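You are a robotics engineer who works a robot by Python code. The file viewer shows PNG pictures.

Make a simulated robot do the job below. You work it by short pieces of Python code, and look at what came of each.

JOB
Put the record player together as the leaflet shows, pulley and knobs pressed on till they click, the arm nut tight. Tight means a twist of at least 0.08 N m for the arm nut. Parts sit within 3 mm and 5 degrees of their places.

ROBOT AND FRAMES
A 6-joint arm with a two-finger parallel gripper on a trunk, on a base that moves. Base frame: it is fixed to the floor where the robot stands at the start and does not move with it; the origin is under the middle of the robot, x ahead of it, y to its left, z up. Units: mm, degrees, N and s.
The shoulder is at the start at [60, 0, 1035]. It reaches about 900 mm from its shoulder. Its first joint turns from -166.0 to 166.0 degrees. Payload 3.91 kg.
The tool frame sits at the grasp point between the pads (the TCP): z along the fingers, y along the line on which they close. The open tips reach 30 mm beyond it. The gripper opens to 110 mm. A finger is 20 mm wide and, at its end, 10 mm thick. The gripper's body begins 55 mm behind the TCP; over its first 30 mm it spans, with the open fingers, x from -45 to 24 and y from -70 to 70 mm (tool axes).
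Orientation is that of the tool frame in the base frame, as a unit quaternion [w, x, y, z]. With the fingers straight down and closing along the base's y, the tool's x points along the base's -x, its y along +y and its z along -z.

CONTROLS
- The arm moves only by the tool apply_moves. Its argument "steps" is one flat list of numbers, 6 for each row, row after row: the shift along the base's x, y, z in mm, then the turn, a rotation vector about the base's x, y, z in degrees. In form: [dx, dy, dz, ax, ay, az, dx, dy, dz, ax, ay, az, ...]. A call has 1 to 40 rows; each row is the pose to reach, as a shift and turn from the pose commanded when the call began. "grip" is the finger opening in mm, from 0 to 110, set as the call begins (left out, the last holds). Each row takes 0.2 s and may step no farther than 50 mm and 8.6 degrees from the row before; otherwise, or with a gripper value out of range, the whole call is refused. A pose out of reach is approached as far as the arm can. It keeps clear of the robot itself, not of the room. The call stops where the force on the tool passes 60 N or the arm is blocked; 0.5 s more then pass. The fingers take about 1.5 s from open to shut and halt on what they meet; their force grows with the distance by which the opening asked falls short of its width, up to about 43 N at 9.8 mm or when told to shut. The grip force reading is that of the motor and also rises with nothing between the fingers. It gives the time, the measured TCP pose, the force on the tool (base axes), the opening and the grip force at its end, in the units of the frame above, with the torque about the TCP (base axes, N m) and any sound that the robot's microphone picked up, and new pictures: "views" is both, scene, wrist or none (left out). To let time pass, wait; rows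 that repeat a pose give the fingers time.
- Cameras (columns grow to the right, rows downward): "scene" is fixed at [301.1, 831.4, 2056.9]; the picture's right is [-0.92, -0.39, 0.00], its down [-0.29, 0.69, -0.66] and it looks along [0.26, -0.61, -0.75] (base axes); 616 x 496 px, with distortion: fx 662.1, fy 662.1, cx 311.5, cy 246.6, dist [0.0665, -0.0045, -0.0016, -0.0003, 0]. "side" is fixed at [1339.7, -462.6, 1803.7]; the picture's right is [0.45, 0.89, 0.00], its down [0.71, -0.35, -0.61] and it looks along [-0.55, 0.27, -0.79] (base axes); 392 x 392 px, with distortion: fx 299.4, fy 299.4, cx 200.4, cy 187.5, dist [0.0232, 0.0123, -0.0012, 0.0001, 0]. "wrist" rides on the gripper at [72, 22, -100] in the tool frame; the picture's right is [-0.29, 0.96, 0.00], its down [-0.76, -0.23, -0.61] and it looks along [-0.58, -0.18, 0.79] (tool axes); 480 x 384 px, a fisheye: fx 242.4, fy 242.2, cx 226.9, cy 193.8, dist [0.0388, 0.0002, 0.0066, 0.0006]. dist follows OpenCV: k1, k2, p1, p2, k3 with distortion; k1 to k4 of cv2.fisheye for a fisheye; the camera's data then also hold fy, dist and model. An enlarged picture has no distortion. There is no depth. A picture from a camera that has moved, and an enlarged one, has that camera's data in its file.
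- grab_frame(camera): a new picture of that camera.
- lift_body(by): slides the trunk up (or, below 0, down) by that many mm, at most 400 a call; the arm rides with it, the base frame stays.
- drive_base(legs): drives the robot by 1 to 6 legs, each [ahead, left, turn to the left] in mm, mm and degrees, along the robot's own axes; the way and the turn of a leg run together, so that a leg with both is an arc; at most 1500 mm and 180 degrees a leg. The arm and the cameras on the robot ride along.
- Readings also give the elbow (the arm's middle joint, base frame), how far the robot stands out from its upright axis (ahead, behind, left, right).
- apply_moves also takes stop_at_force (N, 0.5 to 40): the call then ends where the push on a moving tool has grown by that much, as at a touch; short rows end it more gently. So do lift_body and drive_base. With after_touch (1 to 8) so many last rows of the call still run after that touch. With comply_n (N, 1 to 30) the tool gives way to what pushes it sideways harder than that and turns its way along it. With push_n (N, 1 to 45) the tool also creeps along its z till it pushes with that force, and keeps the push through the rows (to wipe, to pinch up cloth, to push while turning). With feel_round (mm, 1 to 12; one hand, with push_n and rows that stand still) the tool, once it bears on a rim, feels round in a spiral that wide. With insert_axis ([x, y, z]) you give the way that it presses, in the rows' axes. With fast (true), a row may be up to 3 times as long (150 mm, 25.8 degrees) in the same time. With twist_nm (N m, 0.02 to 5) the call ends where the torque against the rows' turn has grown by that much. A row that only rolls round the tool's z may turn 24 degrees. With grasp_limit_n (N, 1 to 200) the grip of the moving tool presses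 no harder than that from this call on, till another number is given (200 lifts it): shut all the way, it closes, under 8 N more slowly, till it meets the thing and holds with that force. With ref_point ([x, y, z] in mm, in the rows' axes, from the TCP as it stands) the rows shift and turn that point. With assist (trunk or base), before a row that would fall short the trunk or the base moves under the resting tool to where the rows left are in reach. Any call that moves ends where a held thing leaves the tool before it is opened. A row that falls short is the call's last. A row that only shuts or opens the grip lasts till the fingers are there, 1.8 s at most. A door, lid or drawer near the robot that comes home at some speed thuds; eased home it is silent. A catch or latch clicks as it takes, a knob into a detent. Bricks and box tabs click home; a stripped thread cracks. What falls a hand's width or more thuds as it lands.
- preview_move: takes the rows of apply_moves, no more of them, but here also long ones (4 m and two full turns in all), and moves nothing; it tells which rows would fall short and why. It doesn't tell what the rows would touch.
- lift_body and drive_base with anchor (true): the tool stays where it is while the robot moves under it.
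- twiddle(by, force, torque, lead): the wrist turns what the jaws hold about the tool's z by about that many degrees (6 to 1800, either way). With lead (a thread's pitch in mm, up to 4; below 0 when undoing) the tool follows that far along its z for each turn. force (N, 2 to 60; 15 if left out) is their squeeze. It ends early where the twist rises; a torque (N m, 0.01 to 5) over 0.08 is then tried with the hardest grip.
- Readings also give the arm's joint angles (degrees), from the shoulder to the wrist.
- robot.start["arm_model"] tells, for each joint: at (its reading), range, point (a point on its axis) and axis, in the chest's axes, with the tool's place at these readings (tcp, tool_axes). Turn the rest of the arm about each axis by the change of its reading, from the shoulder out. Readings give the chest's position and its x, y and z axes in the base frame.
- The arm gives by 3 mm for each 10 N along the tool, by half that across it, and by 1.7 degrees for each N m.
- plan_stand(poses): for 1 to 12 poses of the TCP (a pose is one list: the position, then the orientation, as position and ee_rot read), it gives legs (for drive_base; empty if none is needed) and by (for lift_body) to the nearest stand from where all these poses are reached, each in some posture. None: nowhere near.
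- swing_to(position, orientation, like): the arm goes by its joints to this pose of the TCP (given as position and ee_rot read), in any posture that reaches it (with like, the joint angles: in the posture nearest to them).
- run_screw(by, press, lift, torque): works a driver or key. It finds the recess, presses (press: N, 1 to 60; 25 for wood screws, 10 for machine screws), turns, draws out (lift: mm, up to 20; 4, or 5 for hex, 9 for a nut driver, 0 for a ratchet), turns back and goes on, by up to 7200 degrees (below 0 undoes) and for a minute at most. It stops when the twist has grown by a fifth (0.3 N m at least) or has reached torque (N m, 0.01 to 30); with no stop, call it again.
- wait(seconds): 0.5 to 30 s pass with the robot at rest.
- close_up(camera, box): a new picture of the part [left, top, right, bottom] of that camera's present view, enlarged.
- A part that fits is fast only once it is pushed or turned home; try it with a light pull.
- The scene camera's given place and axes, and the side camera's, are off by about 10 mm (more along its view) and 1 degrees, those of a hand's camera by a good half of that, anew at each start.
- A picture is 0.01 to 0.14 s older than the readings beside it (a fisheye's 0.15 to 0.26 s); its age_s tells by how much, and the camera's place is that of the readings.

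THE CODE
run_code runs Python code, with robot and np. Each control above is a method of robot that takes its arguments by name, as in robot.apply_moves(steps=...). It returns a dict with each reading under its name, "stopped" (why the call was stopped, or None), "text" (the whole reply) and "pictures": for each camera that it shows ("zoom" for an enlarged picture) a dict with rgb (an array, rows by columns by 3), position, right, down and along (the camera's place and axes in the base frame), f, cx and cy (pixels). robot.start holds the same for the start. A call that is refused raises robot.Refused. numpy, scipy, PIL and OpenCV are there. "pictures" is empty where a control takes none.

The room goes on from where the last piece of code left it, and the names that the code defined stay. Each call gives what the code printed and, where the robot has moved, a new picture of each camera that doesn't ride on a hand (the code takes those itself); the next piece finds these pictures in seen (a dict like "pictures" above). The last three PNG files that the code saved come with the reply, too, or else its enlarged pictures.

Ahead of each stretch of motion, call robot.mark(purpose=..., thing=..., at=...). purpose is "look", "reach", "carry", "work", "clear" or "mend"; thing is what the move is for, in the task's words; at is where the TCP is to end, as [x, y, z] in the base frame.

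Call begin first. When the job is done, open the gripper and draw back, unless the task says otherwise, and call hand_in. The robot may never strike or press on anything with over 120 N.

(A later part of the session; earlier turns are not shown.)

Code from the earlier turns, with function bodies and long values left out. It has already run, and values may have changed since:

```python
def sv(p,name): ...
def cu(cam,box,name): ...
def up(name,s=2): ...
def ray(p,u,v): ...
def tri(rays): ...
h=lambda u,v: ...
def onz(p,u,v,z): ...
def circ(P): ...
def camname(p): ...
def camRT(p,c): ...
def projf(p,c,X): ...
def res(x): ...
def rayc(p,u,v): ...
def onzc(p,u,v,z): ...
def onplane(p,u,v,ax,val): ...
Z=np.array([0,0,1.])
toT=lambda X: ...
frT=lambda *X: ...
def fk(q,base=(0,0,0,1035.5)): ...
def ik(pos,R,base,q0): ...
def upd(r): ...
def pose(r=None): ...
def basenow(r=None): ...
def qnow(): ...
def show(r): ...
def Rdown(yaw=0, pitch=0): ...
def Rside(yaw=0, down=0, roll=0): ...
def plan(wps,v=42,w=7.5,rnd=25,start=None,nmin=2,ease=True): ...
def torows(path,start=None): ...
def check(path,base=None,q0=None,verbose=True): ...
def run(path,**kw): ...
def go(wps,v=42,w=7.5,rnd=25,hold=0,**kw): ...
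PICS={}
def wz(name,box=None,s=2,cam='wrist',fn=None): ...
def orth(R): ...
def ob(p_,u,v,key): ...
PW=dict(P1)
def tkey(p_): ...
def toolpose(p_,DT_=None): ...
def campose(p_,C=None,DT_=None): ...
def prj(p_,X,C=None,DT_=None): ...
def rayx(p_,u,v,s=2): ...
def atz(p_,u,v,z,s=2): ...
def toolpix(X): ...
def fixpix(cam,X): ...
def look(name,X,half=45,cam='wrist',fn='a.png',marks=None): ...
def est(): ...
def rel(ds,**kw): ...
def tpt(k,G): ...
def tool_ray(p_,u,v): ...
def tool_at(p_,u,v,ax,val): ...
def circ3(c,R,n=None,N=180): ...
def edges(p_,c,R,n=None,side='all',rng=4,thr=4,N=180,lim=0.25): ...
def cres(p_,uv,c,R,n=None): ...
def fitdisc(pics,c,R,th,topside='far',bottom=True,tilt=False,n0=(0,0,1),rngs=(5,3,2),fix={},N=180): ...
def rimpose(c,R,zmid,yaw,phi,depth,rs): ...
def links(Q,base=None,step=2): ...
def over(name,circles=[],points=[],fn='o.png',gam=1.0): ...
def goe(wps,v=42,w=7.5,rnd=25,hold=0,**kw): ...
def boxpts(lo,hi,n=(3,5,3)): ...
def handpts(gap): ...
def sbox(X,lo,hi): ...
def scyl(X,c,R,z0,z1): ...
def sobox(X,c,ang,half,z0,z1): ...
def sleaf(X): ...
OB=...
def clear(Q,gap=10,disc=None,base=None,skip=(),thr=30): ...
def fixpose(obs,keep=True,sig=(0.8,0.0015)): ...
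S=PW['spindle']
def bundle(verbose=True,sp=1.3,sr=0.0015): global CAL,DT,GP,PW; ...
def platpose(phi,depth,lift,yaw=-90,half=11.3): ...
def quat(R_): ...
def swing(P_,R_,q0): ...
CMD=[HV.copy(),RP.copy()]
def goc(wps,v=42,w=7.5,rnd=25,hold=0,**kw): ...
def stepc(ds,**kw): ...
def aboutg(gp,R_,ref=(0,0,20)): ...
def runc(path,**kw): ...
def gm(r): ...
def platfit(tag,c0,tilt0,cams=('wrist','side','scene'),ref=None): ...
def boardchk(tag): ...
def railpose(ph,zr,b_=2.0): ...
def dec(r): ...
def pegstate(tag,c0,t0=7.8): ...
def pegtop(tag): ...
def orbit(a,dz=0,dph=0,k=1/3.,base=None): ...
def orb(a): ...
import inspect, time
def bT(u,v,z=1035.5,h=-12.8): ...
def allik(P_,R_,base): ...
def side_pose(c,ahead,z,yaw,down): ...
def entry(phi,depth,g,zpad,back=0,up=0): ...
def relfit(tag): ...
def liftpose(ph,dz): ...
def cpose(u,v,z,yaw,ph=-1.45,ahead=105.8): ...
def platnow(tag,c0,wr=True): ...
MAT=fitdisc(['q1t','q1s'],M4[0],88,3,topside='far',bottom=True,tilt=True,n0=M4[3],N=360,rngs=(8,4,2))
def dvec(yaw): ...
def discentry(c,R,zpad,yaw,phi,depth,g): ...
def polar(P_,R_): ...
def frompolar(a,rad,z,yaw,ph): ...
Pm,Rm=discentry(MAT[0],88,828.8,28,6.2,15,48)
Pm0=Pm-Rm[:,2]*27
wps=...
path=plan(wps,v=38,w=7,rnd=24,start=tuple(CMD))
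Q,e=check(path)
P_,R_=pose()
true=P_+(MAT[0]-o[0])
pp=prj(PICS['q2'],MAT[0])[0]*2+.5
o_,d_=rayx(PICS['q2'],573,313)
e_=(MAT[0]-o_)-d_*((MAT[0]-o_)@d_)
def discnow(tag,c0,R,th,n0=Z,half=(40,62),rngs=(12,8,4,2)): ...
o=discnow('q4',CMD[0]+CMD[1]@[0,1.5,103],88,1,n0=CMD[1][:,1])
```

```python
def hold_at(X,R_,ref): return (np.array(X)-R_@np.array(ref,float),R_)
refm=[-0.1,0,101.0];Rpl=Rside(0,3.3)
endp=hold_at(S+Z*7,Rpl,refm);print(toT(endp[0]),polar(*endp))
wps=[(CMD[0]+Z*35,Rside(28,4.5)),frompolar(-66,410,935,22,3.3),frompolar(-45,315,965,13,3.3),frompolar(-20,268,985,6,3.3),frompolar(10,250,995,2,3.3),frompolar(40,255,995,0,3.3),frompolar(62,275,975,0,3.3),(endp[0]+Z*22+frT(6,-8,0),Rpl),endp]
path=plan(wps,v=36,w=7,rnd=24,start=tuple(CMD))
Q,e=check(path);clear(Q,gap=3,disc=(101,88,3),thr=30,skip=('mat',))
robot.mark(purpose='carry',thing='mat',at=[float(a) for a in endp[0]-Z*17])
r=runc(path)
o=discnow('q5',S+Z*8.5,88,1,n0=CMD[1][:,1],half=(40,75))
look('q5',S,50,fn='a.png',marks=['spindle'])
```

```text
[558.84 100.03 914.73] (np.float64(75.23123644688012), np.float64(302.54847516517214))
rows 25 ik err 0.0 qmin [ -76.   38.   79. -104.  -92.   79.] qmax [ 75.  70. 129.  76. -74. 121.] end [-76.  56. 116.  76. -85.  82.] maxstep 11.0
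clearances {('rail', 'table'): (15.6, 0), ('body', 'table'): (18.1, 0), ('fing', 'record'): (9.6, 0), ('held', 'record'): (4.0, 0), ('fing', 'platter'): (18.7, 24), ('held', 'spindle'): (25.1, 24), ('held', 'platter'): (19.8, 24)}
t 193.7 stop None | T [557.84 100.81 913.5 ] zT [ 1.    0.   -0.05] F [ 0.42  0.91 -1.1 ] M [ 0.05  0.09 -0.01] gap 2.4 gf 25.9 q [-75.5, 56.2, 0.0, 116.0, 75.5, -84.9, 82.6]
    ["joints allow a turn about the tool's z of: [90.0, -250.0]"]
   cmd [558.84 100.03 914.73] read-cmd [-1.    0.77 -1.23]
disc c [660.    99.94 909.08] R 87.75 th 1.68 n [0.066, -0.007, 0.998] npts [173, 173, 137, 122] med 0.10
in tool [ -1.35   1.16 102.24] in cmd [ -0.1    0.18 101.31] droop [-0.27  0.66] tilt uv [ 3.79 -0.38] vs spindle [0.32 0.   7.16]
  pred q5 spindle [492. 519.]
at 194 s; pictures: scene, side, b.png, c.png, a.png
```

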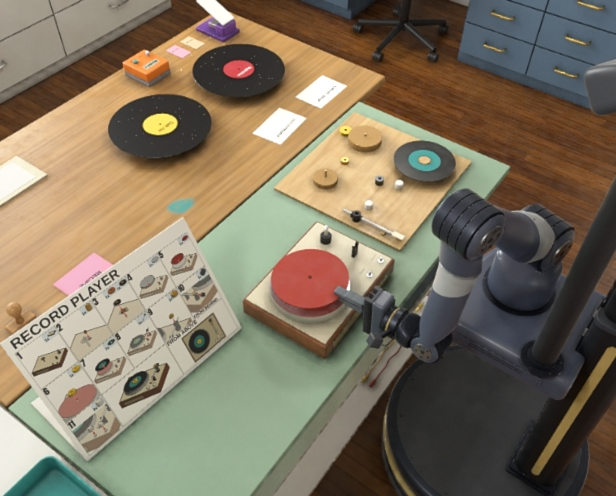

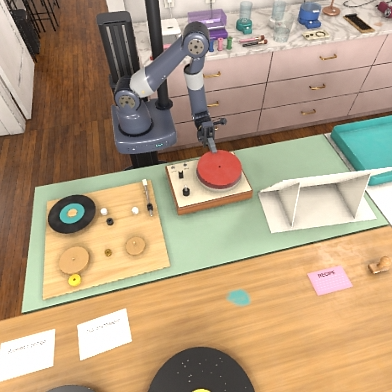

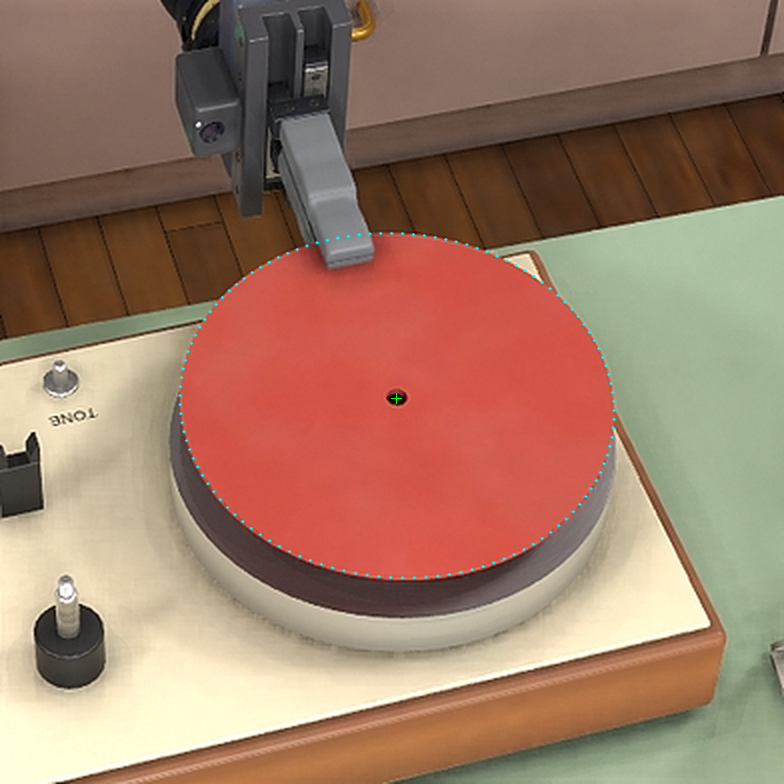

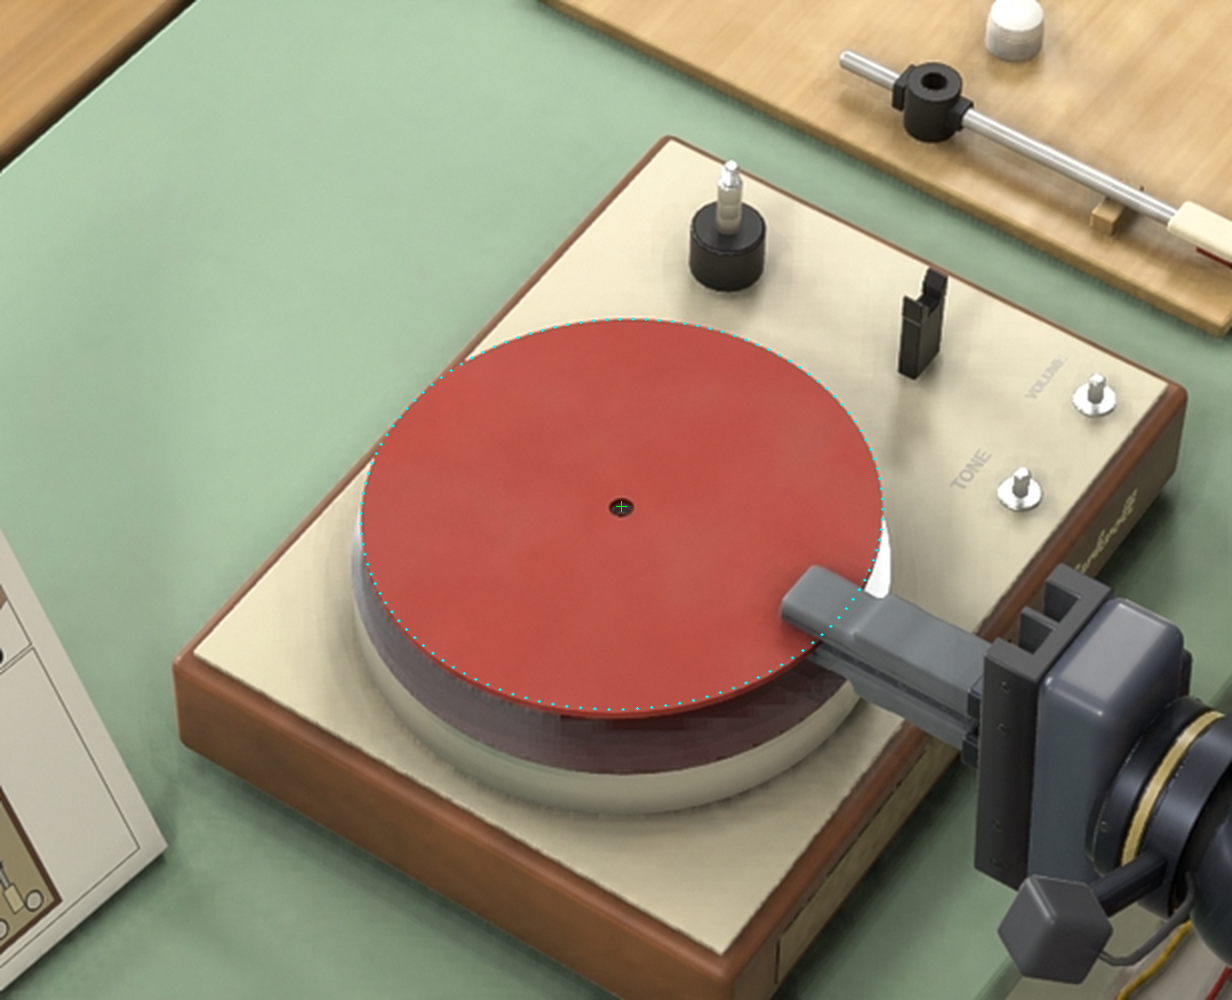

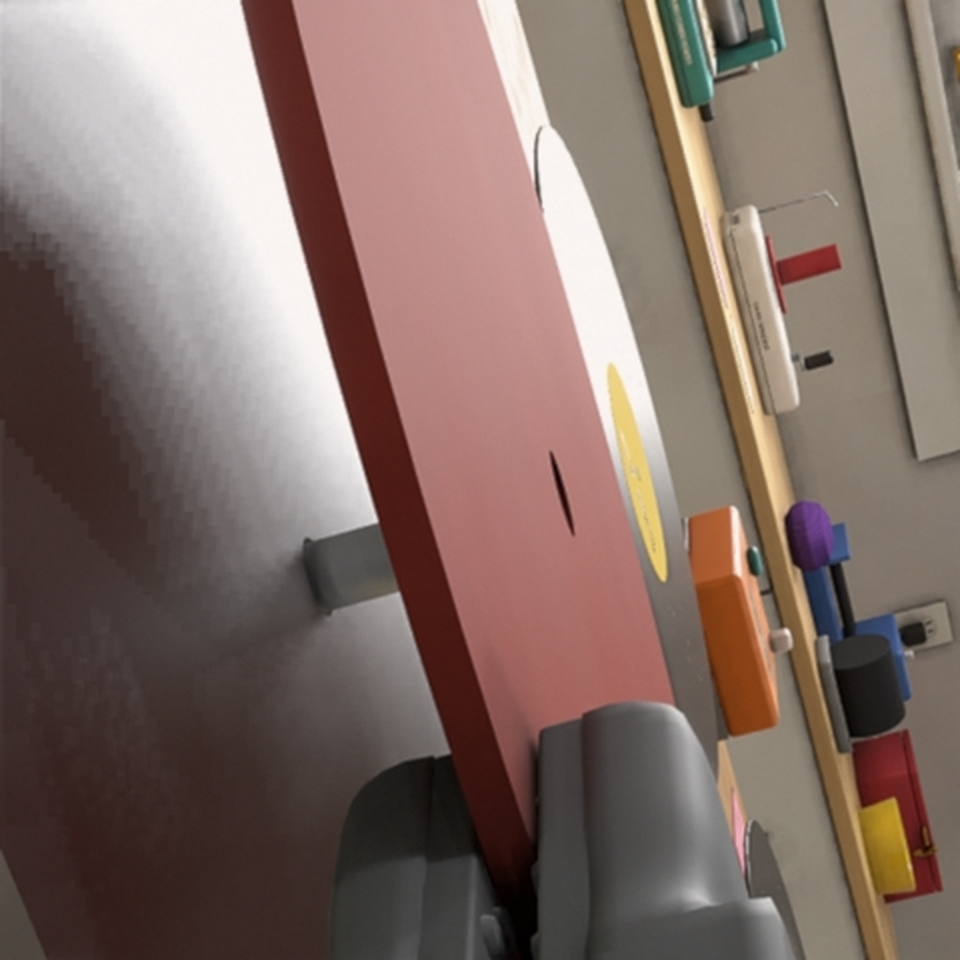

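```python
r=stepc([(-0.15,-0.1,z_) for z_ in (-1.5,-3.5,-5.5,-8,-10.5,-12.7,-14)],stop_at_force=3)
o=discnow('q6',o[0]-Z*14,88,1,n0=CMD[1][:,1],half=(40,75))
look('q6',S-dvec(0)*50,70,fn='a.png',marks=['spindle'])
```

```text
t 195.3 stop None | T [557.57  99.21 901.1 ] zT [ 1.    0.   -0.05] F [-0.17 -0.14 -0.9 ] M [0.01 0.05 0.03] gap 2.4 gf 26.4 q [-75.4, 58.6, 0.0, 115.2, 75.4, -85.3, 84.1]
    ["joints allow a turn about the tool's z of: [80.0, -250.0]"]
   cmd [558.69  99.93 900.73] read-cmd [-1.12 -0.72  0.37]
disc c [660.03  99.02 896.56] R 87.64 th 1.90 n [0.066, -0.005, 0.998] npts [164, 185, 135, 121] med 0.10
in tool [ -0.47   1.03 102.55] in cmd [ -0.92   1.67 101.41] droop [-0.31  0.67] tilt uv [ 3.79 -0.31] vs spindle [ 0.36 -0.92 -5.36]
  pred q6 spindle [493. 357.]
at 195 s; pictures: scene, side, b.png, c.png, a.png
```

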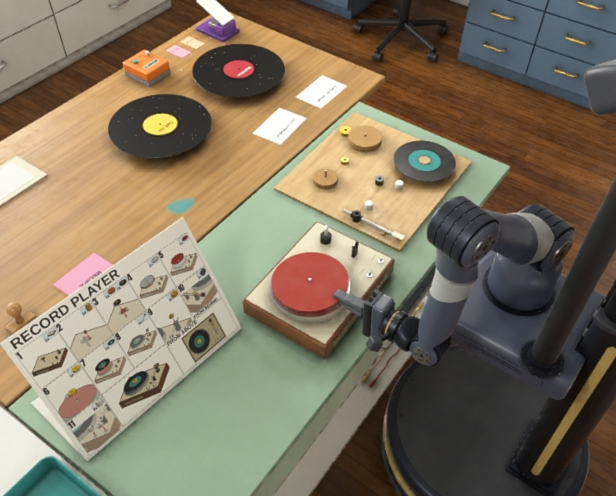

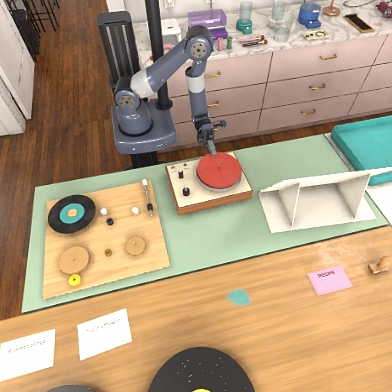

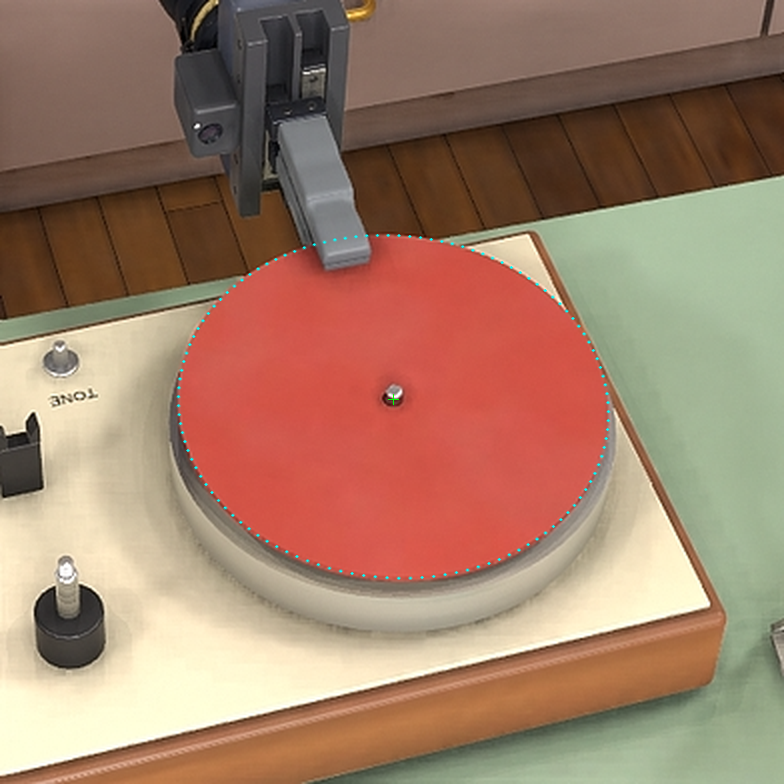

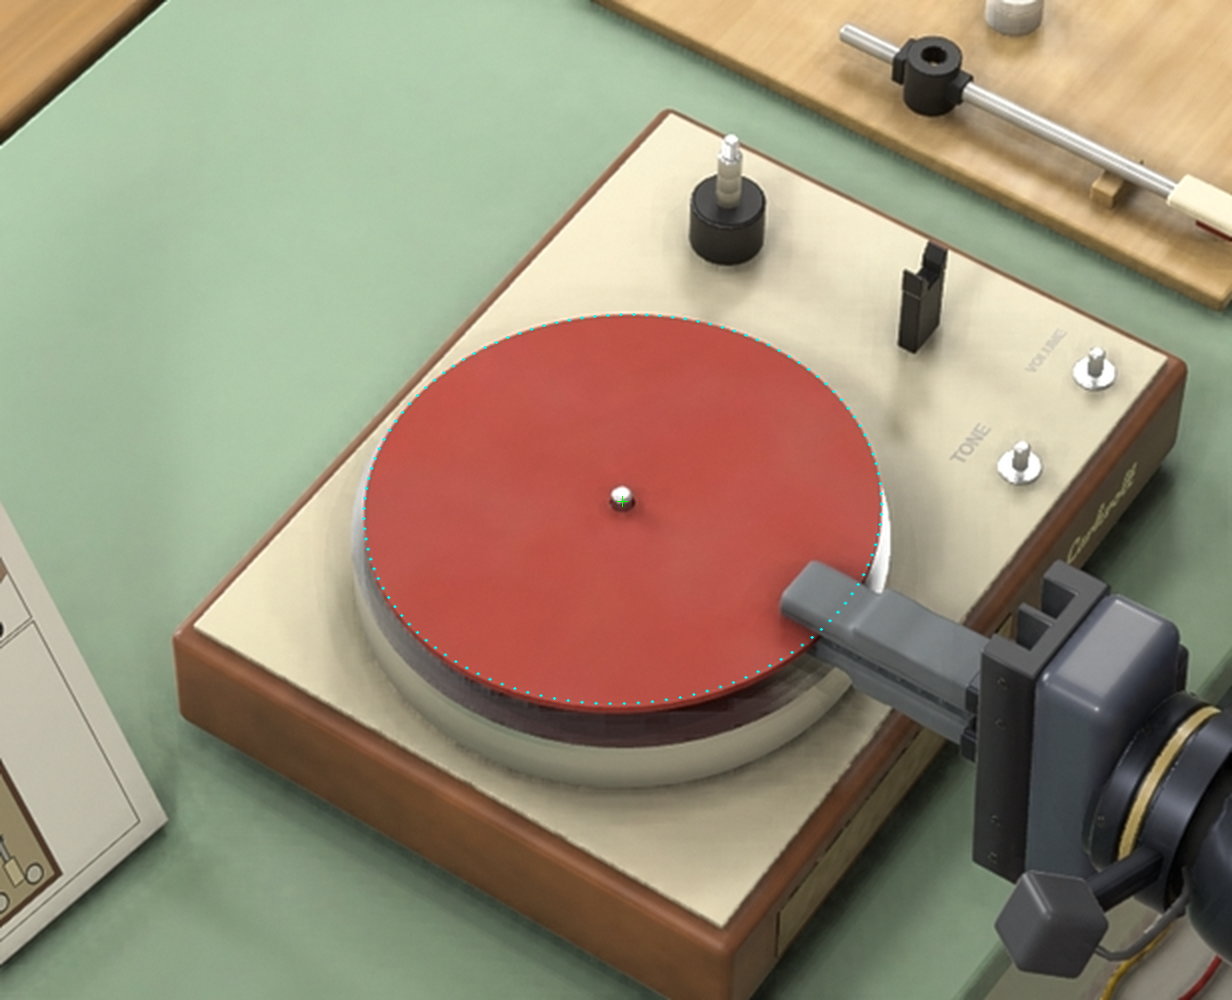

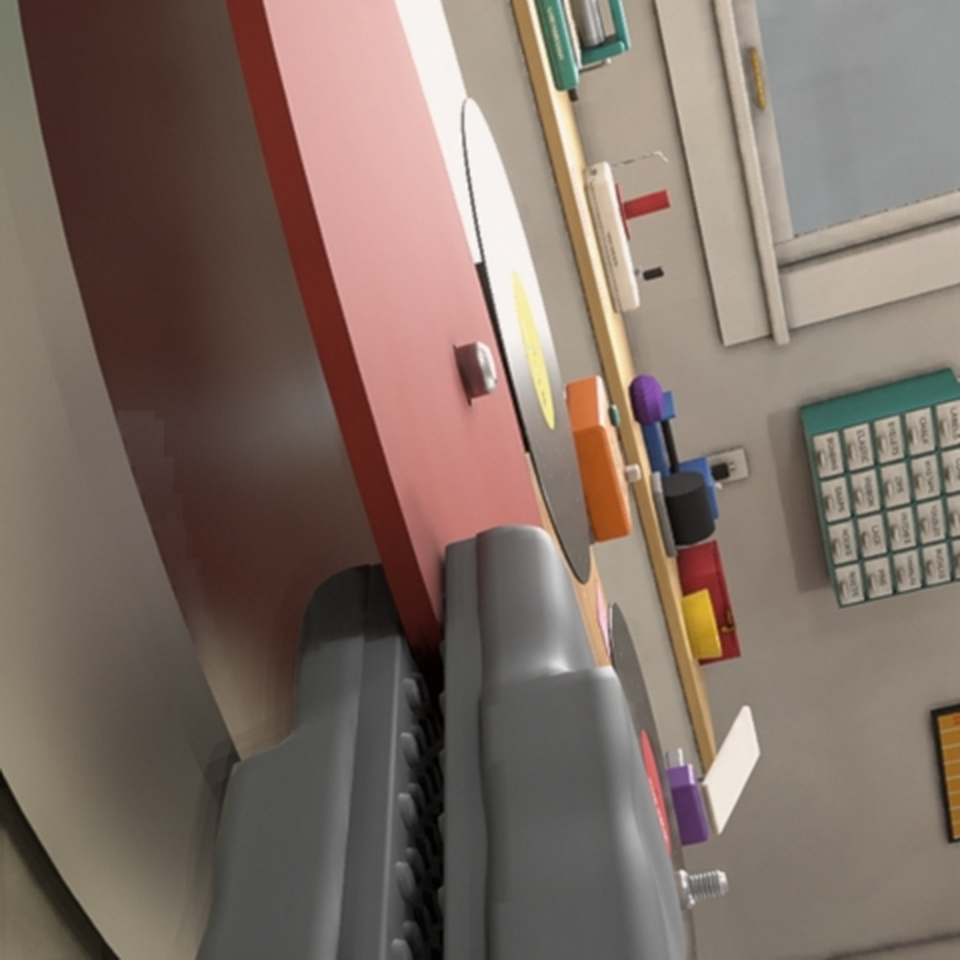

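```python
robot.mark(purpose='clear',thing='mat',at=[float(a) for a in CMD[0]+frT(-32,0,0)])
r=stepc([(0,0,0),(0,0,0),(-3,0,0),(-9,0,-0.3),(-15,0,-0.5),(-21,0,-0.5),(-27,0,2),(-32,0,12)],grip=8)
o=discnow('q7',frT(659.7,99.8,885.6),88,1,half=(40,75));MATP=o
A0=frT(948.5,-482,819.8)
look('q7a',A0,16,cam='side',fn='a.png');look('q7b',A0,22,cam='scene',fn='b.png')
```

```text
t 197.6 stop None | T [527.08 101.05 912.7 ] zT [ 1.    0.   -0.06] F [0.08 0.12 0.5 ] M [ 0.05 -0.01 -0.02] gap 7.2 gf 0.1 q [-81.3, 56.3, 0.0, 117.0, 81.2, -85.8, 83.4]
    ["joints allow a turn about the tool's z of: [80.0, -250.0]"]
   cmd [526.69  99.93 912.73] read-cmd [ 0.39  1.11 -0.03]
disc c [659.15 100.07 885.95] R 87.63 th 3.50 n [0.002, -0.001, 1.0] npts [170, 184, 129, 140] med 0.08
in tool [ -1.29 -19.31 133.36] in cmd [  0.13 -19.11 133.78] droop [-0.19 -3.12] tilt uv [ 0.09 -0.08] vs spindle [ -0.53   0.13 -15.97]
at 198 s; pictures: scene, side, c.png, a.png, b.png
```

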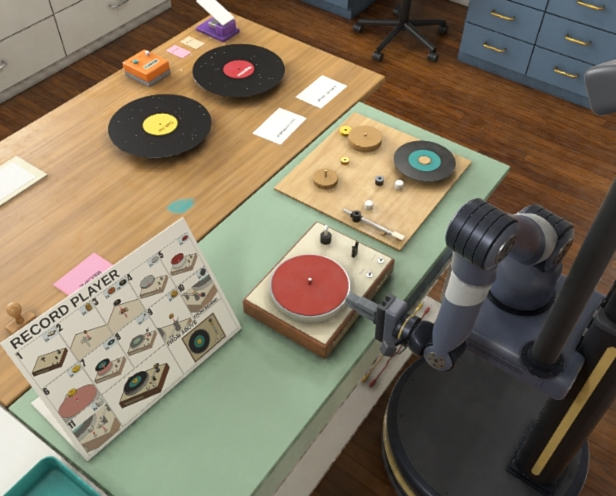

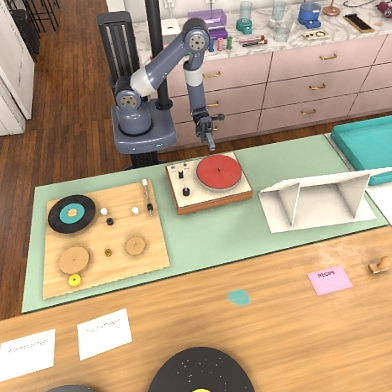

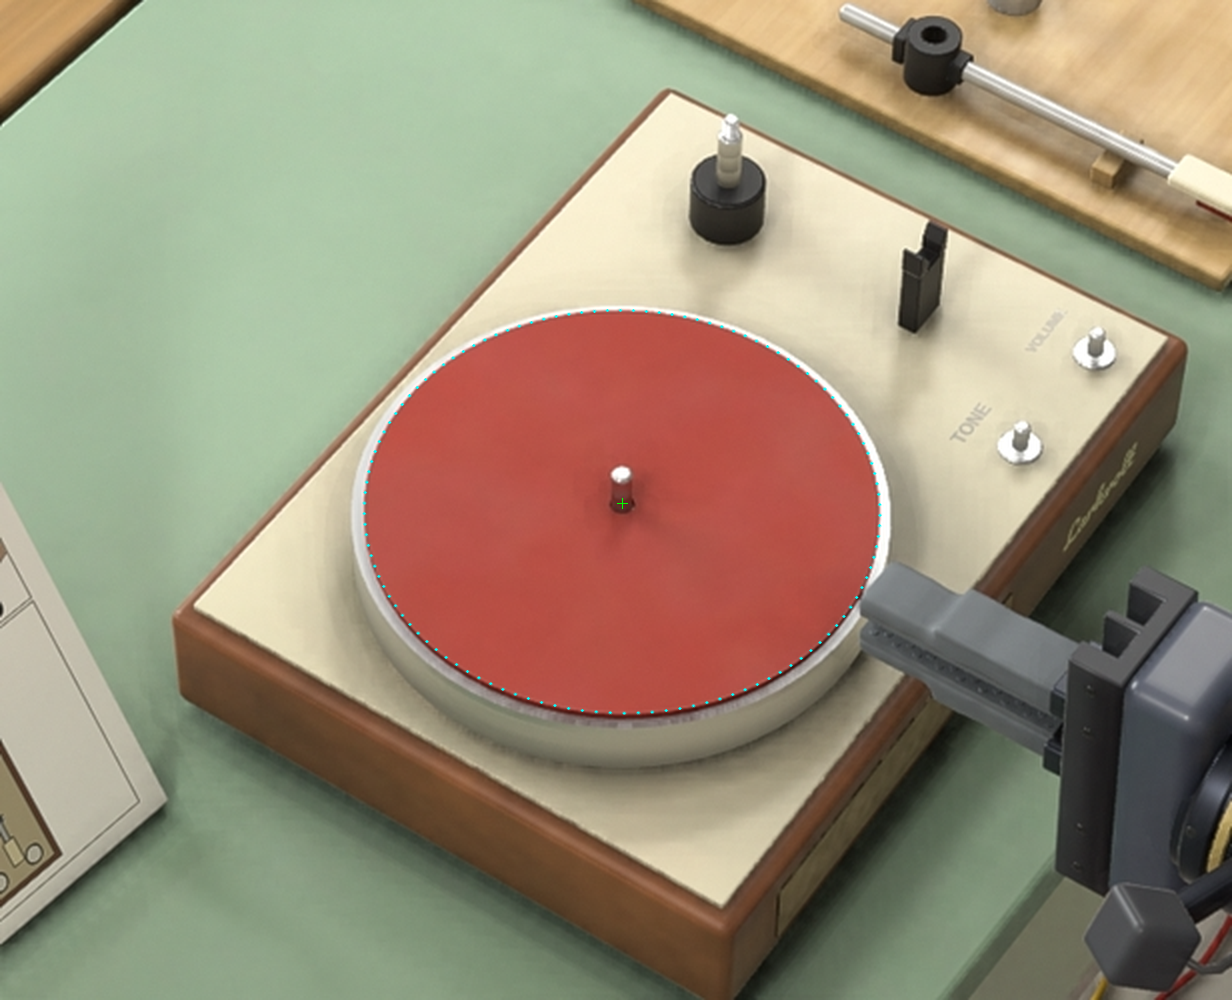

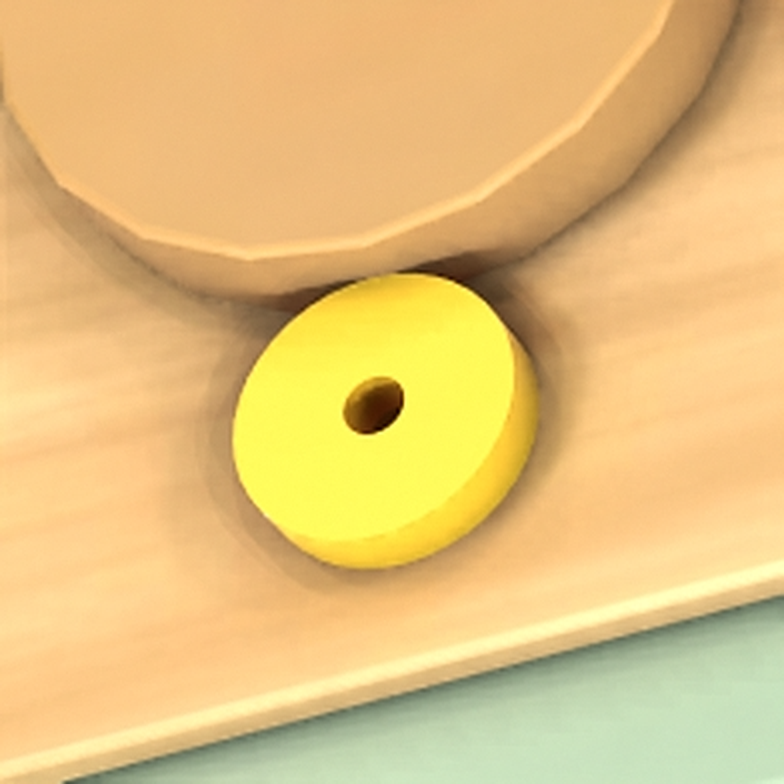

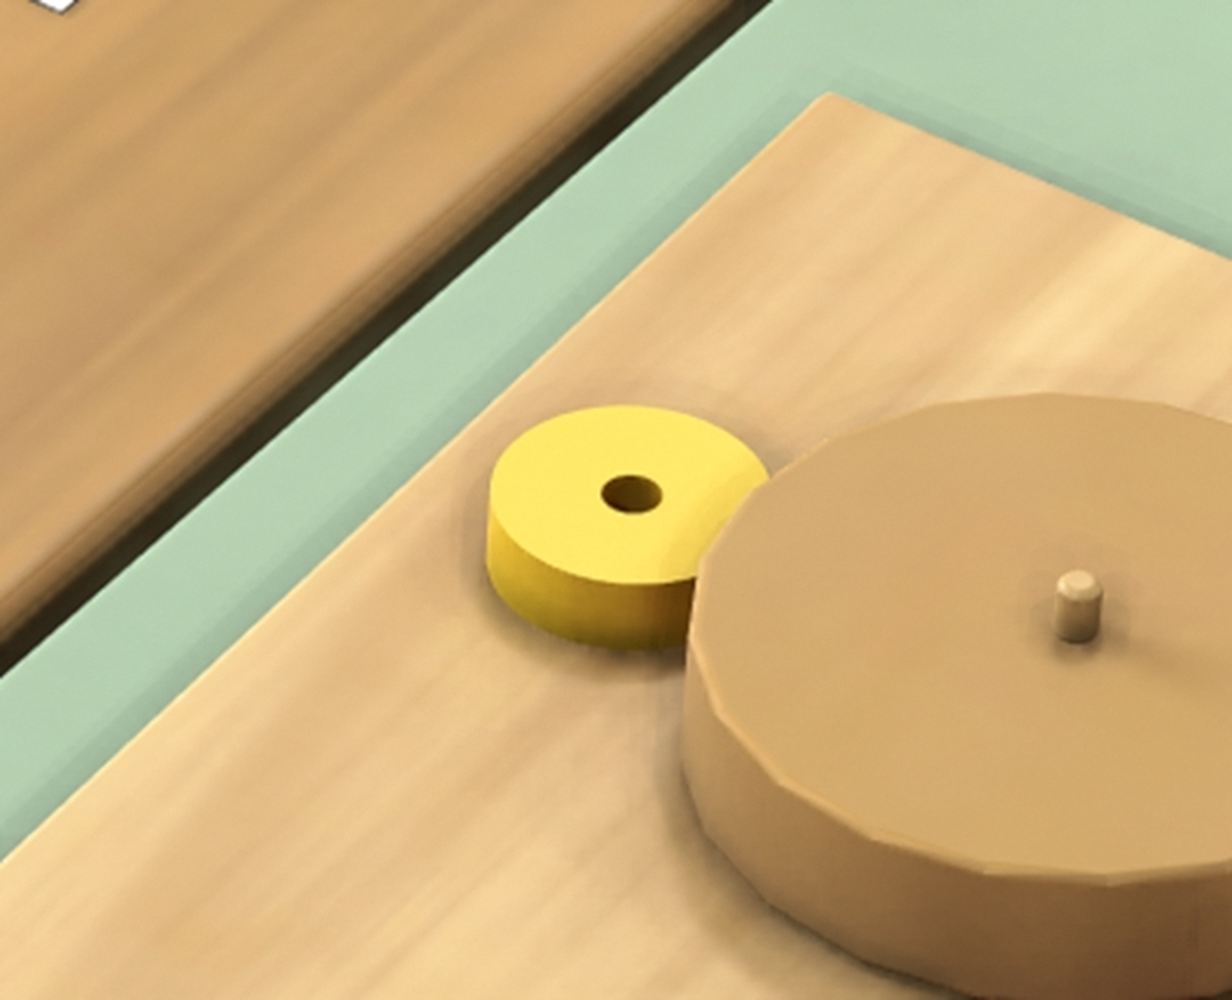

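```python
PW['ada2'],e_=tri([rayx(PICS['q7a'],374,405),rayx(PICS['q7b'],632,494)]);print(toT(PW['ada2']),e_)
OB['platter']=lambda X:scyl(X,(659.7,99.8),92,857,886);OB.pop('mat',None)
Ra=Rdown(-12,20);Pa,_=hold_at(PW['ada2']*[1,1,0]+Z*816.5,Ra,(3,0,26));print(toT(Pa))
Ph=Pa-Ra[:,2]*25+Z*45
for up_ in (0,30,60):
    q0,_=ik(CMD[0]+Z*up_,CMD[1],basenow(),qnow())
    q1,e=ik(Ph,Ra,basenow(),np.array([23,70,35,0,50,0.]));print(up_,q1,e)
    Q=np.array([q0+(q1-q0)*t for t in np.linspace(0,1,31)])
    clear(Q,gap=8,thr=35)
links(Q,None,4)
```

```text
[ 947.8  -483.23  819.51] [np.float64(0.0037368802343560057), np.float64(0.00373688023423318)]
[ 941.86 -481.97  841.96]
0 [ 24.65  67.92  33.66   5.13  58.99 -14.81] 9.551712103420245e-13
clearances {('fing', 'platter'): (-14.4, 6), ('fing', 'plinth'): (-28.9, 7), ('rail', 'table'): (9.0, 9), ('rail', 'plinth'): (-28.5, 11), ('rail', 'platter'): (-14.2, 7), ('box', 'plinth'): (-5.6, 9), ('body', 'table'): (20.8, 8), ('body', 'plinth'): (-29.0, 9), ('body', 'platter'): (-14.4, 11), ('box', 'platter'): (-13.0, 7), ('fing', 'spindle'): (32.3, 4), ('wrist', 'plinth'): (-8.3, 7), ('cam', 'plinth'): (13.0, 13), ('fing', 'table'): (2.4, 11), ('wrist', 'platter'): (-36.0, 8), ('rail', 'spindle'): (19.6, 9), ('box', 'spindle'): (4.6, 9), ('fore', 'plinth'): (22.5, 8), ('fore', 'platter'): (-1.8, 9), ('body', 'spindle'): (8.2, 10), ('cam', 'platter'): (9.0, 11), ('wrist', 'spindle'): (-21.2, 11), ('fore', 'spindle'): (-6.3, 12)}
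30 [ 24.65  67.92  33.66   5.13  58.99 -14.81] 9.551712103420245e-13
clearances {('fing', 'platter'): (-14.4, 6), ('rail', 'plinth'): (-16.4, 9), ('fing', 'plinth'): (-15.3, 9), ('rail', 'platter'): (-14.5, 9), ('body', 'plinth'): (-4.9, 9), ('box', 'platter'): (-1.1, 9), ('body', 'platter'): (-14.3, 12), ('box', 'plinth'): (26.9, 9), ('wrist', 'plinth'): (22.9, 7), ('wrist', 'platter'): (-5.1, 8), ('box', 'spindle'): (7.3, 8), ('rail', 'spindle'): (16.8, 9), ('body', 'spindle'): (4.3, 10), ('fore', 'platter'): (25.7, 9), ('cam', 'platter'): (22.5, 11), ('wrist', 'spindle'): (-2.0, 11), ('fore', 'spindle'): (19.6, 12)}
60 [ 24.65  67.92  33.66   5.13  58.99 -14.81] 9.551712103420245e-13
clearances {('fing', 'platter'): (0.7, 7), ('rail', 'plinth'): (16.4, 10), ('rail', 'platter'): (-11.6, 10), ('body', 'plinth'): (27.5, 9), ('body', 'platter'): (-0.5, 9), ('fing', 'plinth'): (19.4, 9), ('box', 'spindle'): (23.3, 8), ('wrist', 'platter'): (27.2, 8), ('rail', 'spindle'): (17.2, 9), ('box', 'platter'): (33.2, 9), ('body', 'spindle'): (5.7, 10), ('wrist', 'spindle'): (23.1, 11)}
[-81.  44. 120.  82. -84.  74.] tcp [527. 100. 973.] wrist [322. 100. 984.] elbow [ 312.   39. 1316.] cam [ 428.  172. 1000.]
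[-67.  48. 108.  72. -65.  63.] tcp [614. 149. 929.] wrist [416. 138. 984.] elbow [ 373.   37. 1303.] cam [518. 217. 972.]
[-53.  51.  97.  62. -46.  51.] tcp [714. 170. 907.] wrist [529. 141. 989.] elbow [ 435.   17. 1289.] cam [617. 230. 958.]
[-39.  54.  85.  51. -27.  39.] tcp [819. 149. 900.] wrist [ 645.  104. 1000.] elbow [ 492.  -19. 1274.] cam [716. 200. 951.]
[-25.  57.  74.  41.  -8.  27.] tcp [912.  78. 900.] wrist [ 752.   25. 1016.] elbow [ 539.  -72. 1259.] cam [805. 121. 947.]
[-11.  60.  62.  31.  11.  15.] tcp [980. -42. 900.] wrist [ 835.  -89. 1037.] elbow [ 572. -138. 1243.] cam [869.  -5. 945.]
[ 3. 63. 51. 21. 30.  3.] tcp [1005. -203.  901.] wrist [ 881. -231. 1061.] elbow [ 587. -212. 1226.] cam [ 895. -168.  950.]
[18. 66. 39. 10. 49. -9.] tcp [ 973. -387.  905.] wrist [ 882. -387. 1089.] elbow [ 582. -290. 1209.] cam [ 871. -349.  966.]
[ 25.  68.  34.   5.  59. -15.] tcp [ 933. -480.  910.] wrist [ 865. -466. 1103.] elbow [ 572. -329. 1200.] cam [ 838. -437.  980.]
at 198 s; pictures: none, as the robot has not moved
```

```python
for st in (frompolar(75,300,1010,0,3.3),frompolar(65,320,1020,-3,6),frompolar(55,340,1020,-5,10)):
    q0,_=ik(*st,basenow(),qnow())
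    Q=np.array([q0+(q1-q0)*t for t in np.linspace(0,1,31)])
    print(toT(st[0]),q0.round());clear(Q,gap=46,thr=45)
links(Q,None,5)
```

```text
[ 559.36   97.26 1010.  ] [-75.  37. 120.  77. -81.  68.]
clearances {('rail', 'platter'): (30.7, 11), ('fing', 'platter'): (32.9, 7), ('fing', 'spindle'): (43.1, 5), ('rail', 'spindle'): (29.3, 7), ('body', 'spindle'): (35.8, 8), ('body', 'platter'): (41.1, 12), ('fing', 'matstand'): (42.2, 30)}
[ 615.89   86.83 1020.  ] [-65.  35. 116.  73. -74.  62.]
clearances {('fing', 'matstand'): (42.2, 30)}
[ 673.19   68.4  1020.  ] [-55.  34. 112.  70. -65.  58.]
clearances {('fing', 'matstand'): (42.2, 30)}
[-55.  34. 112.  70. -65.  58.] tcp [ 673.   68. 1020.] wrist [ 472.   86. 1056.] elbow [ 380.  -44. 1353.] cam [ 585.  148. 1059.]
[-42.  40.  99.  59. -45.  46.] tcp [777.  87. 998.] wrist [ 581.   78. 1060.] elbow [ 434.  -52. 1334.] cam [ 682.  157. 1040.]
[-29.  46.  86.  48. -24.  34.] tcp [875.  60. 983.] wrist [ 690.   31. 1066.] elbow [ 486.  -79. 1312.] cam [ 772.  120. 1022.]
[-15.  51.  73.  37.  -3.  22.] tcp [955. -18. 966.] wrist [ 784.  -56. 1074.] elbow [ 532. -124. 1287.] cam [ 846.   32. 1002.]
[-2. 57. 60. 27. 18. 10.] tcp [1000. -143.  946.] wrist [ 851. -175. 1083.] elbow [ 564. -184. 1260.] cam [ 888. -101.  984.]
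[11. 62. 47. 16. 38. -3.] tcp [ 997. -305.  925.] wrist [ 880. -316. 1093.] elbow [ 578. -254. 1231.] cam [ 889. -266.  974.]
[ 25.  68.  34.   5.  59. -15.] tcp [ 933. -480.  910.] wrist [ 865. -466. 1103.] elbow [ 572. -329. 1200.] cam [ 838. -437.  980.]
[ 25.  68.  34.   5.  59. -15.] tcp [ 933. -480.  910.] wrist [ 865. -466. 1103.] elbow [ 572. -329. 1200.] cam [ 838. -437.  980.]
at 198 s; pictures: none, as the robot has not moved
```

```python
robot.mark(purpose='reach',thing='adapter',at=[float(a) for a in Pa])
st=frompolar(66,318,1018,-3,6)
r=goc([(CMD[0]+frT(15,0,55),Rside(-1,4)),st],v=42,rnd=25,grip=48)
r=swing(Ph,Ra,q1);CMD[0],CMD[1]=Ph,Ra
time.sleep(.7)
look('r1',PW['ada2']+Z*15,70,fn='a.png',marks=['ada2'])
def poserr(name,u,v,X):
    o_,d_=rayx(PICS[name],u,v);e_=(X-o_)-d_*((X-o_)@d_);tr=PICS[name]['tcp'][0]+e_;print('true',toT(tr),'minus cmd',toT(tr-CMD[0]));return tr
```

```text
t 199.2 stop None | T [ 611.78   88.64 1017.6 ] zT [ 0.99 -0.05 -0.1 ] F [-0.01  0.51 -0.4 ] M [ 0.02 -0.01  0.01] gap 47.6 gf 0.0 q [-65.9, 35.3, 0.0, 116.2, 73.5, -74.7, 62.6]
    ["joints allow a turn about the tool's z of: [110.0, -230.0]"]
   cmd [ 610.     87.32 1018.  ] read-cmd [ 1.78  1.32 -0.4 ]
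t 204.3 stop None | T [ 933.32 -479.72  909.6 ] zT [ 0.34 -0.07 -0.94] F [ 0.03 -0.61  0.3 ] M [ 0.04 -0.01  0.02] gap 47.6 gf 0.0 q [24.7, 67.2, 0.0, 34.9, 5.4, 58.3, -14.9]
  pred r1 ada2 [481. 460.]
at 204 s; pictures: scene, side, a.png
```

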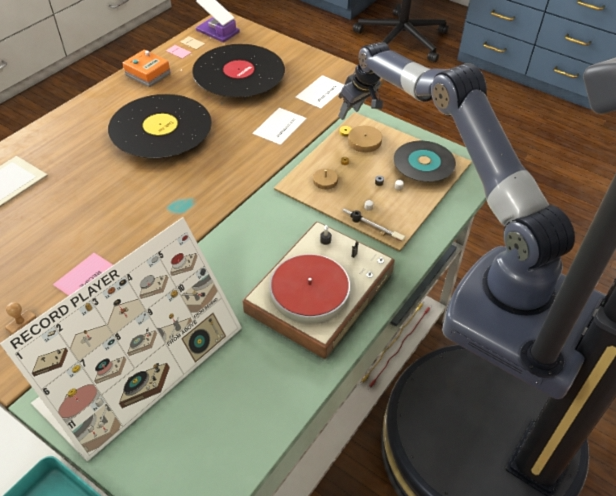

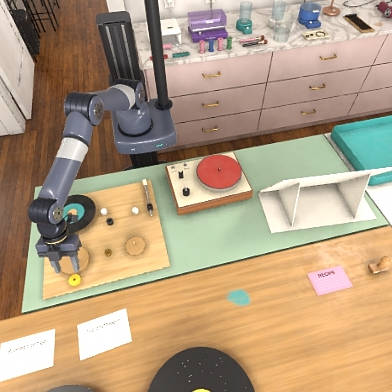

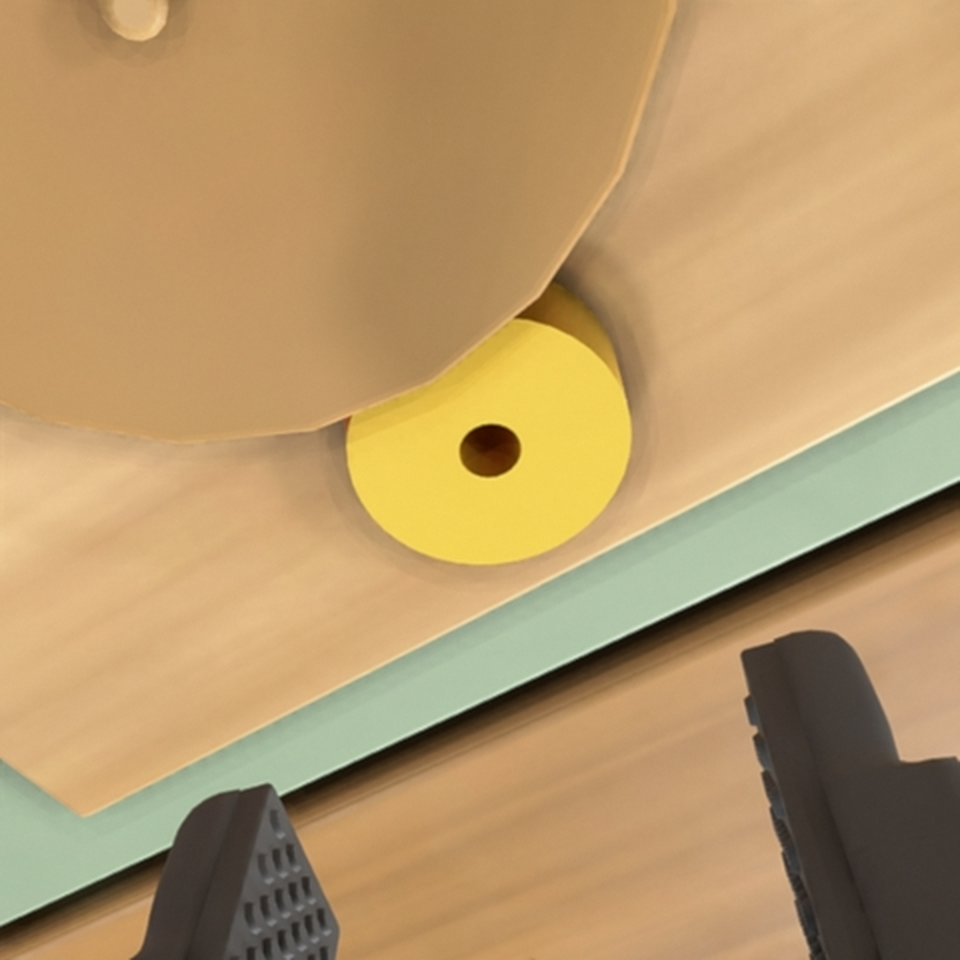

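```python
tr=poserr('r1',490,450,PW['ada2'])
Pa2=Pa-(tr-CMD[0])*[.5,.5,0]
wps=[(Pa2-Ra[:,2]*22+Z*4,Ra),(Pa2,Ra)]
Q,e=check(plan(wps,v=22,rnd=10,start=tuple(CMD)));clear(Q,gap=48,thr=15)
r=goc(wps,v=22,rnd=10)
r=stepc([(0,0,0)],grip=0,grasp_limit_n=18)
time.sleep(.7)
look('r2',PW['ada2'],70,fn='a.png',marks=['ada2'])
look('r2t',PW['ada2'],20,cam='side',fn='b.png',marks=['ada2'])
```

```text
true [ 933.59 -481.28  910.21] minus cmd [ 0.09 -1.09 -0.24]
rows 5 ik err 0.0 qmin [ 24.  68.  33.   5.  54. -15.] qmax [ 25.  74.  35.   5.  58. -15.] end [ 24.  74.  33.   5.  54. -15.] maxstep 2.0
clearances {('fing', 'matstand'): (8.8, 4), ('fing', 'board'): (2.3, 4), ('fing', 'table'): (9.3, 4)}
t 205.8 stop None | T [ 942.41 -481.01  841.1 ] zT [ 0.34 -0.07 -0.94] F [ 0.04 -0.2   0.8 ] M [ 0.03 -0.01 -0.03] gap 47.6 gf 0.1 q [24.4, 74.2, 0.0, 33.0, 5.6, 53.2, -15.3]
    ["joints allow a turn about the tool's z of: [180.0, -150.0]"]
   cmd [ 941.81 -481.42  841.96] read-cmd [ 0.59  0.41 -0.86]
t 206.7 stop None | T [ 942.78 -480.83  841.5 ] zT [ 0.34 -0.07 -0.94] F [-0.83  0.53  0.4 ] M [-0.01  0.01 -0.02] gap 35.9 gf 14.7 q [24.4, 74.3, 0.0, 32.7, 5.6, 53.5, -15.2]
    ['mean force: [-0.32, -0.18, 0.24]', "joints allow a turn about the tool's z of: [180.0, -150.0]"]
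   cmd [ 941.81 -481.42  841.96] read-cmd [ 0.96  0.6  -0.46]
  pred r2 ada2 [490. 501.]
  pred r2t ada2 [378. 403.]
at 207 s; pictures: scene, side, a.png, b.png
```

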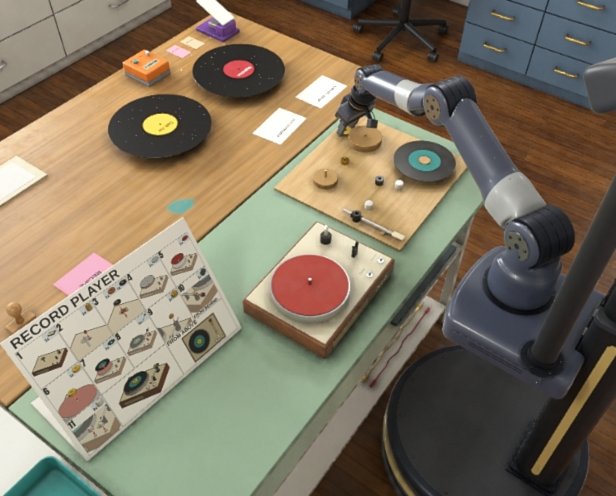

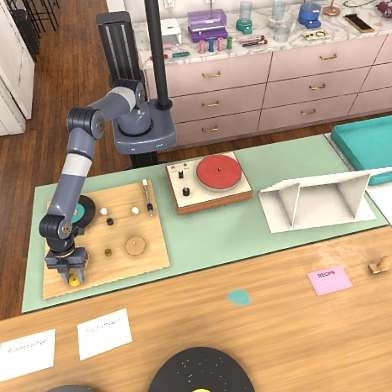

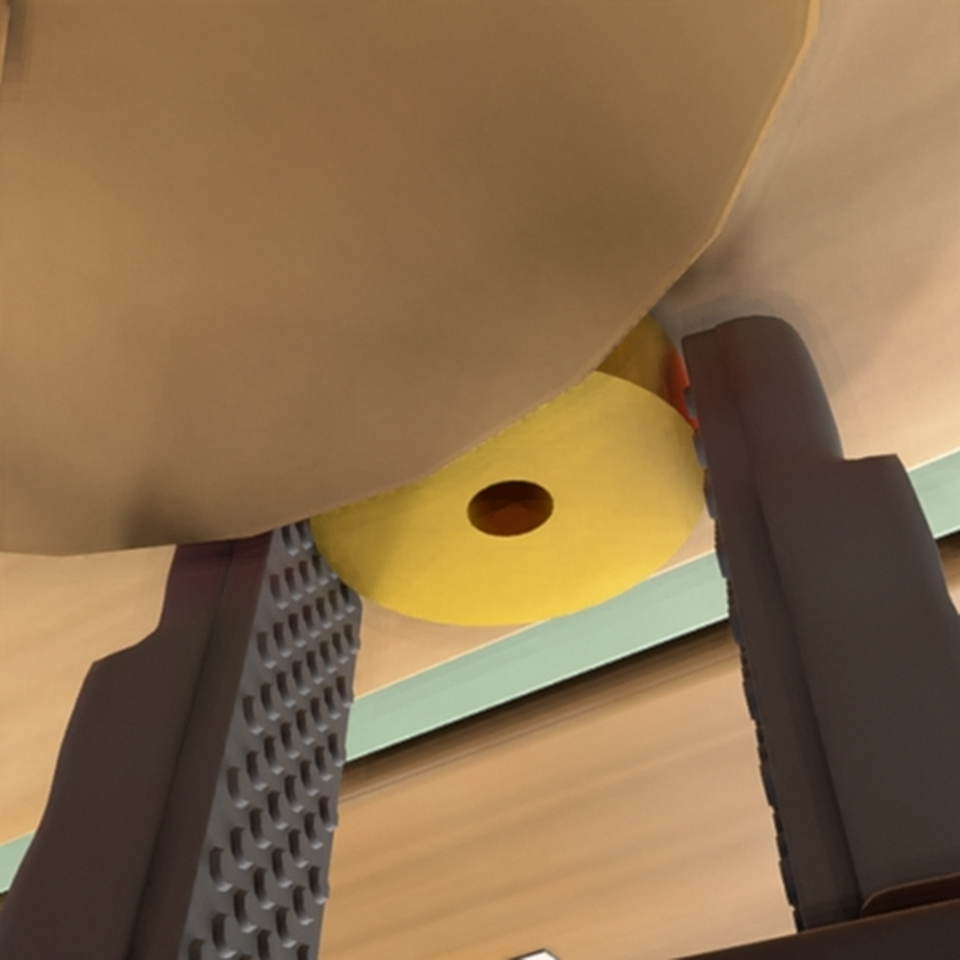

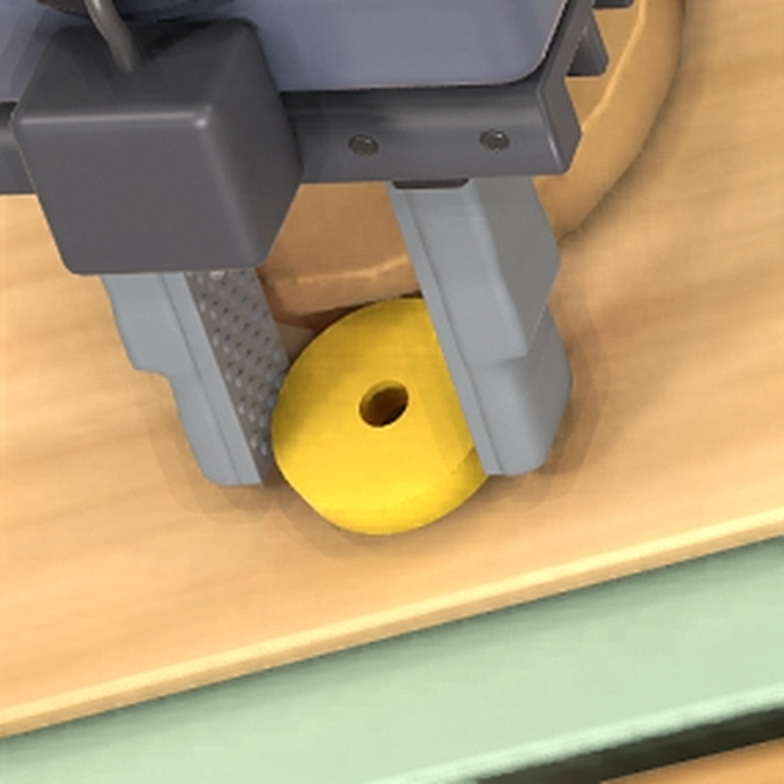

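```python
refa=tool_at(PICS['r2'],511,508,1,0);print(refa, CMD[1].T@(atz(PICS['r2t'],384,403,819.5)-CMD[0]))
Rb=Rdown(8,20);endp=hold_at(S+Z*16,Rb,refa)
wps=[(CMD[0]+Z*45+frT(2,0,0),Ra),(frT(880,-380,935),Rdown(-9,20)),(frT(720,-40,985),Rdown(2,20)),(endp[0]+Z*30+frT(4,-10,0),Rb),endp]
path=plan(wps,v=42,rnd=30,start=tuple(CMD));Q,e=check(path);clear(Q,gap=37,thr=30)
robot.mark(purpose='carry',thing='adapter',at=[float(a) for a in endp[0]-Z*20])
r=runc(path)
time.sleep(.7)
look('r3',S+Z*5,60,fn='a.png',marks=['spindle',refa])
look('r3t',S+Z*5,16,cam='side',fn='b.png',marks=['spindle',refa])
look('r3s',S+Z*5,24,cam='scene',fn='c.png',marks=['spindle',refa])
```

```text
[ 0.28  0.   23.92] [ 1.83  0.43 23.23]
rows 19 ik err 0.0 qmin [-43.  26.  32. -19.  38. -15.] qmax [24. 73. 96.  5. 56. 48.] end [-43.  32.  95. -19.  38.  48.] maxstep 10.0
clearances {('fing', 'table'): (23.1, 0), ('fing', 'board'): (16.1, 0), ('fing', 'matstand'): (13.6, 0), ('fing', 'spindle'): (17.2, 18), ('fing', 'platter'): (22.9, 18)}
t 211.4 stop None | T [651.47  98.13 939.5 ] zT [ 0.34  0.05 -0.94] F [-0.13 -0.34 -0.2 ] M [-0.05  0.03 -0.03] gap 35.7 gf 16.9 q [-42.8, 31.9, 0.0, 95.2, -18.5, 37.8, 48.1]
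    ["joints allow a turn about the tool's z of: [120.0, -220.0]"]
   cmd [651.83  98.83 940.49] read-cmd [-0.37 -0.7  -0.99]
  pred r3 spindle [478. 457.]
  pred r3 [ 0.28  0.   23.92] [490. 596.]
  pred r3t spindle [397. 437.]
  pred r3t [ 0.28  0.   23.92] [398. 374.]
  pred r3s spindle [635. 539.]
  pred r3s [ 0.28  0.   23.92] [642. 446.]
at 211 s; pictures: scene, side, a.png, b.png, c.png
```

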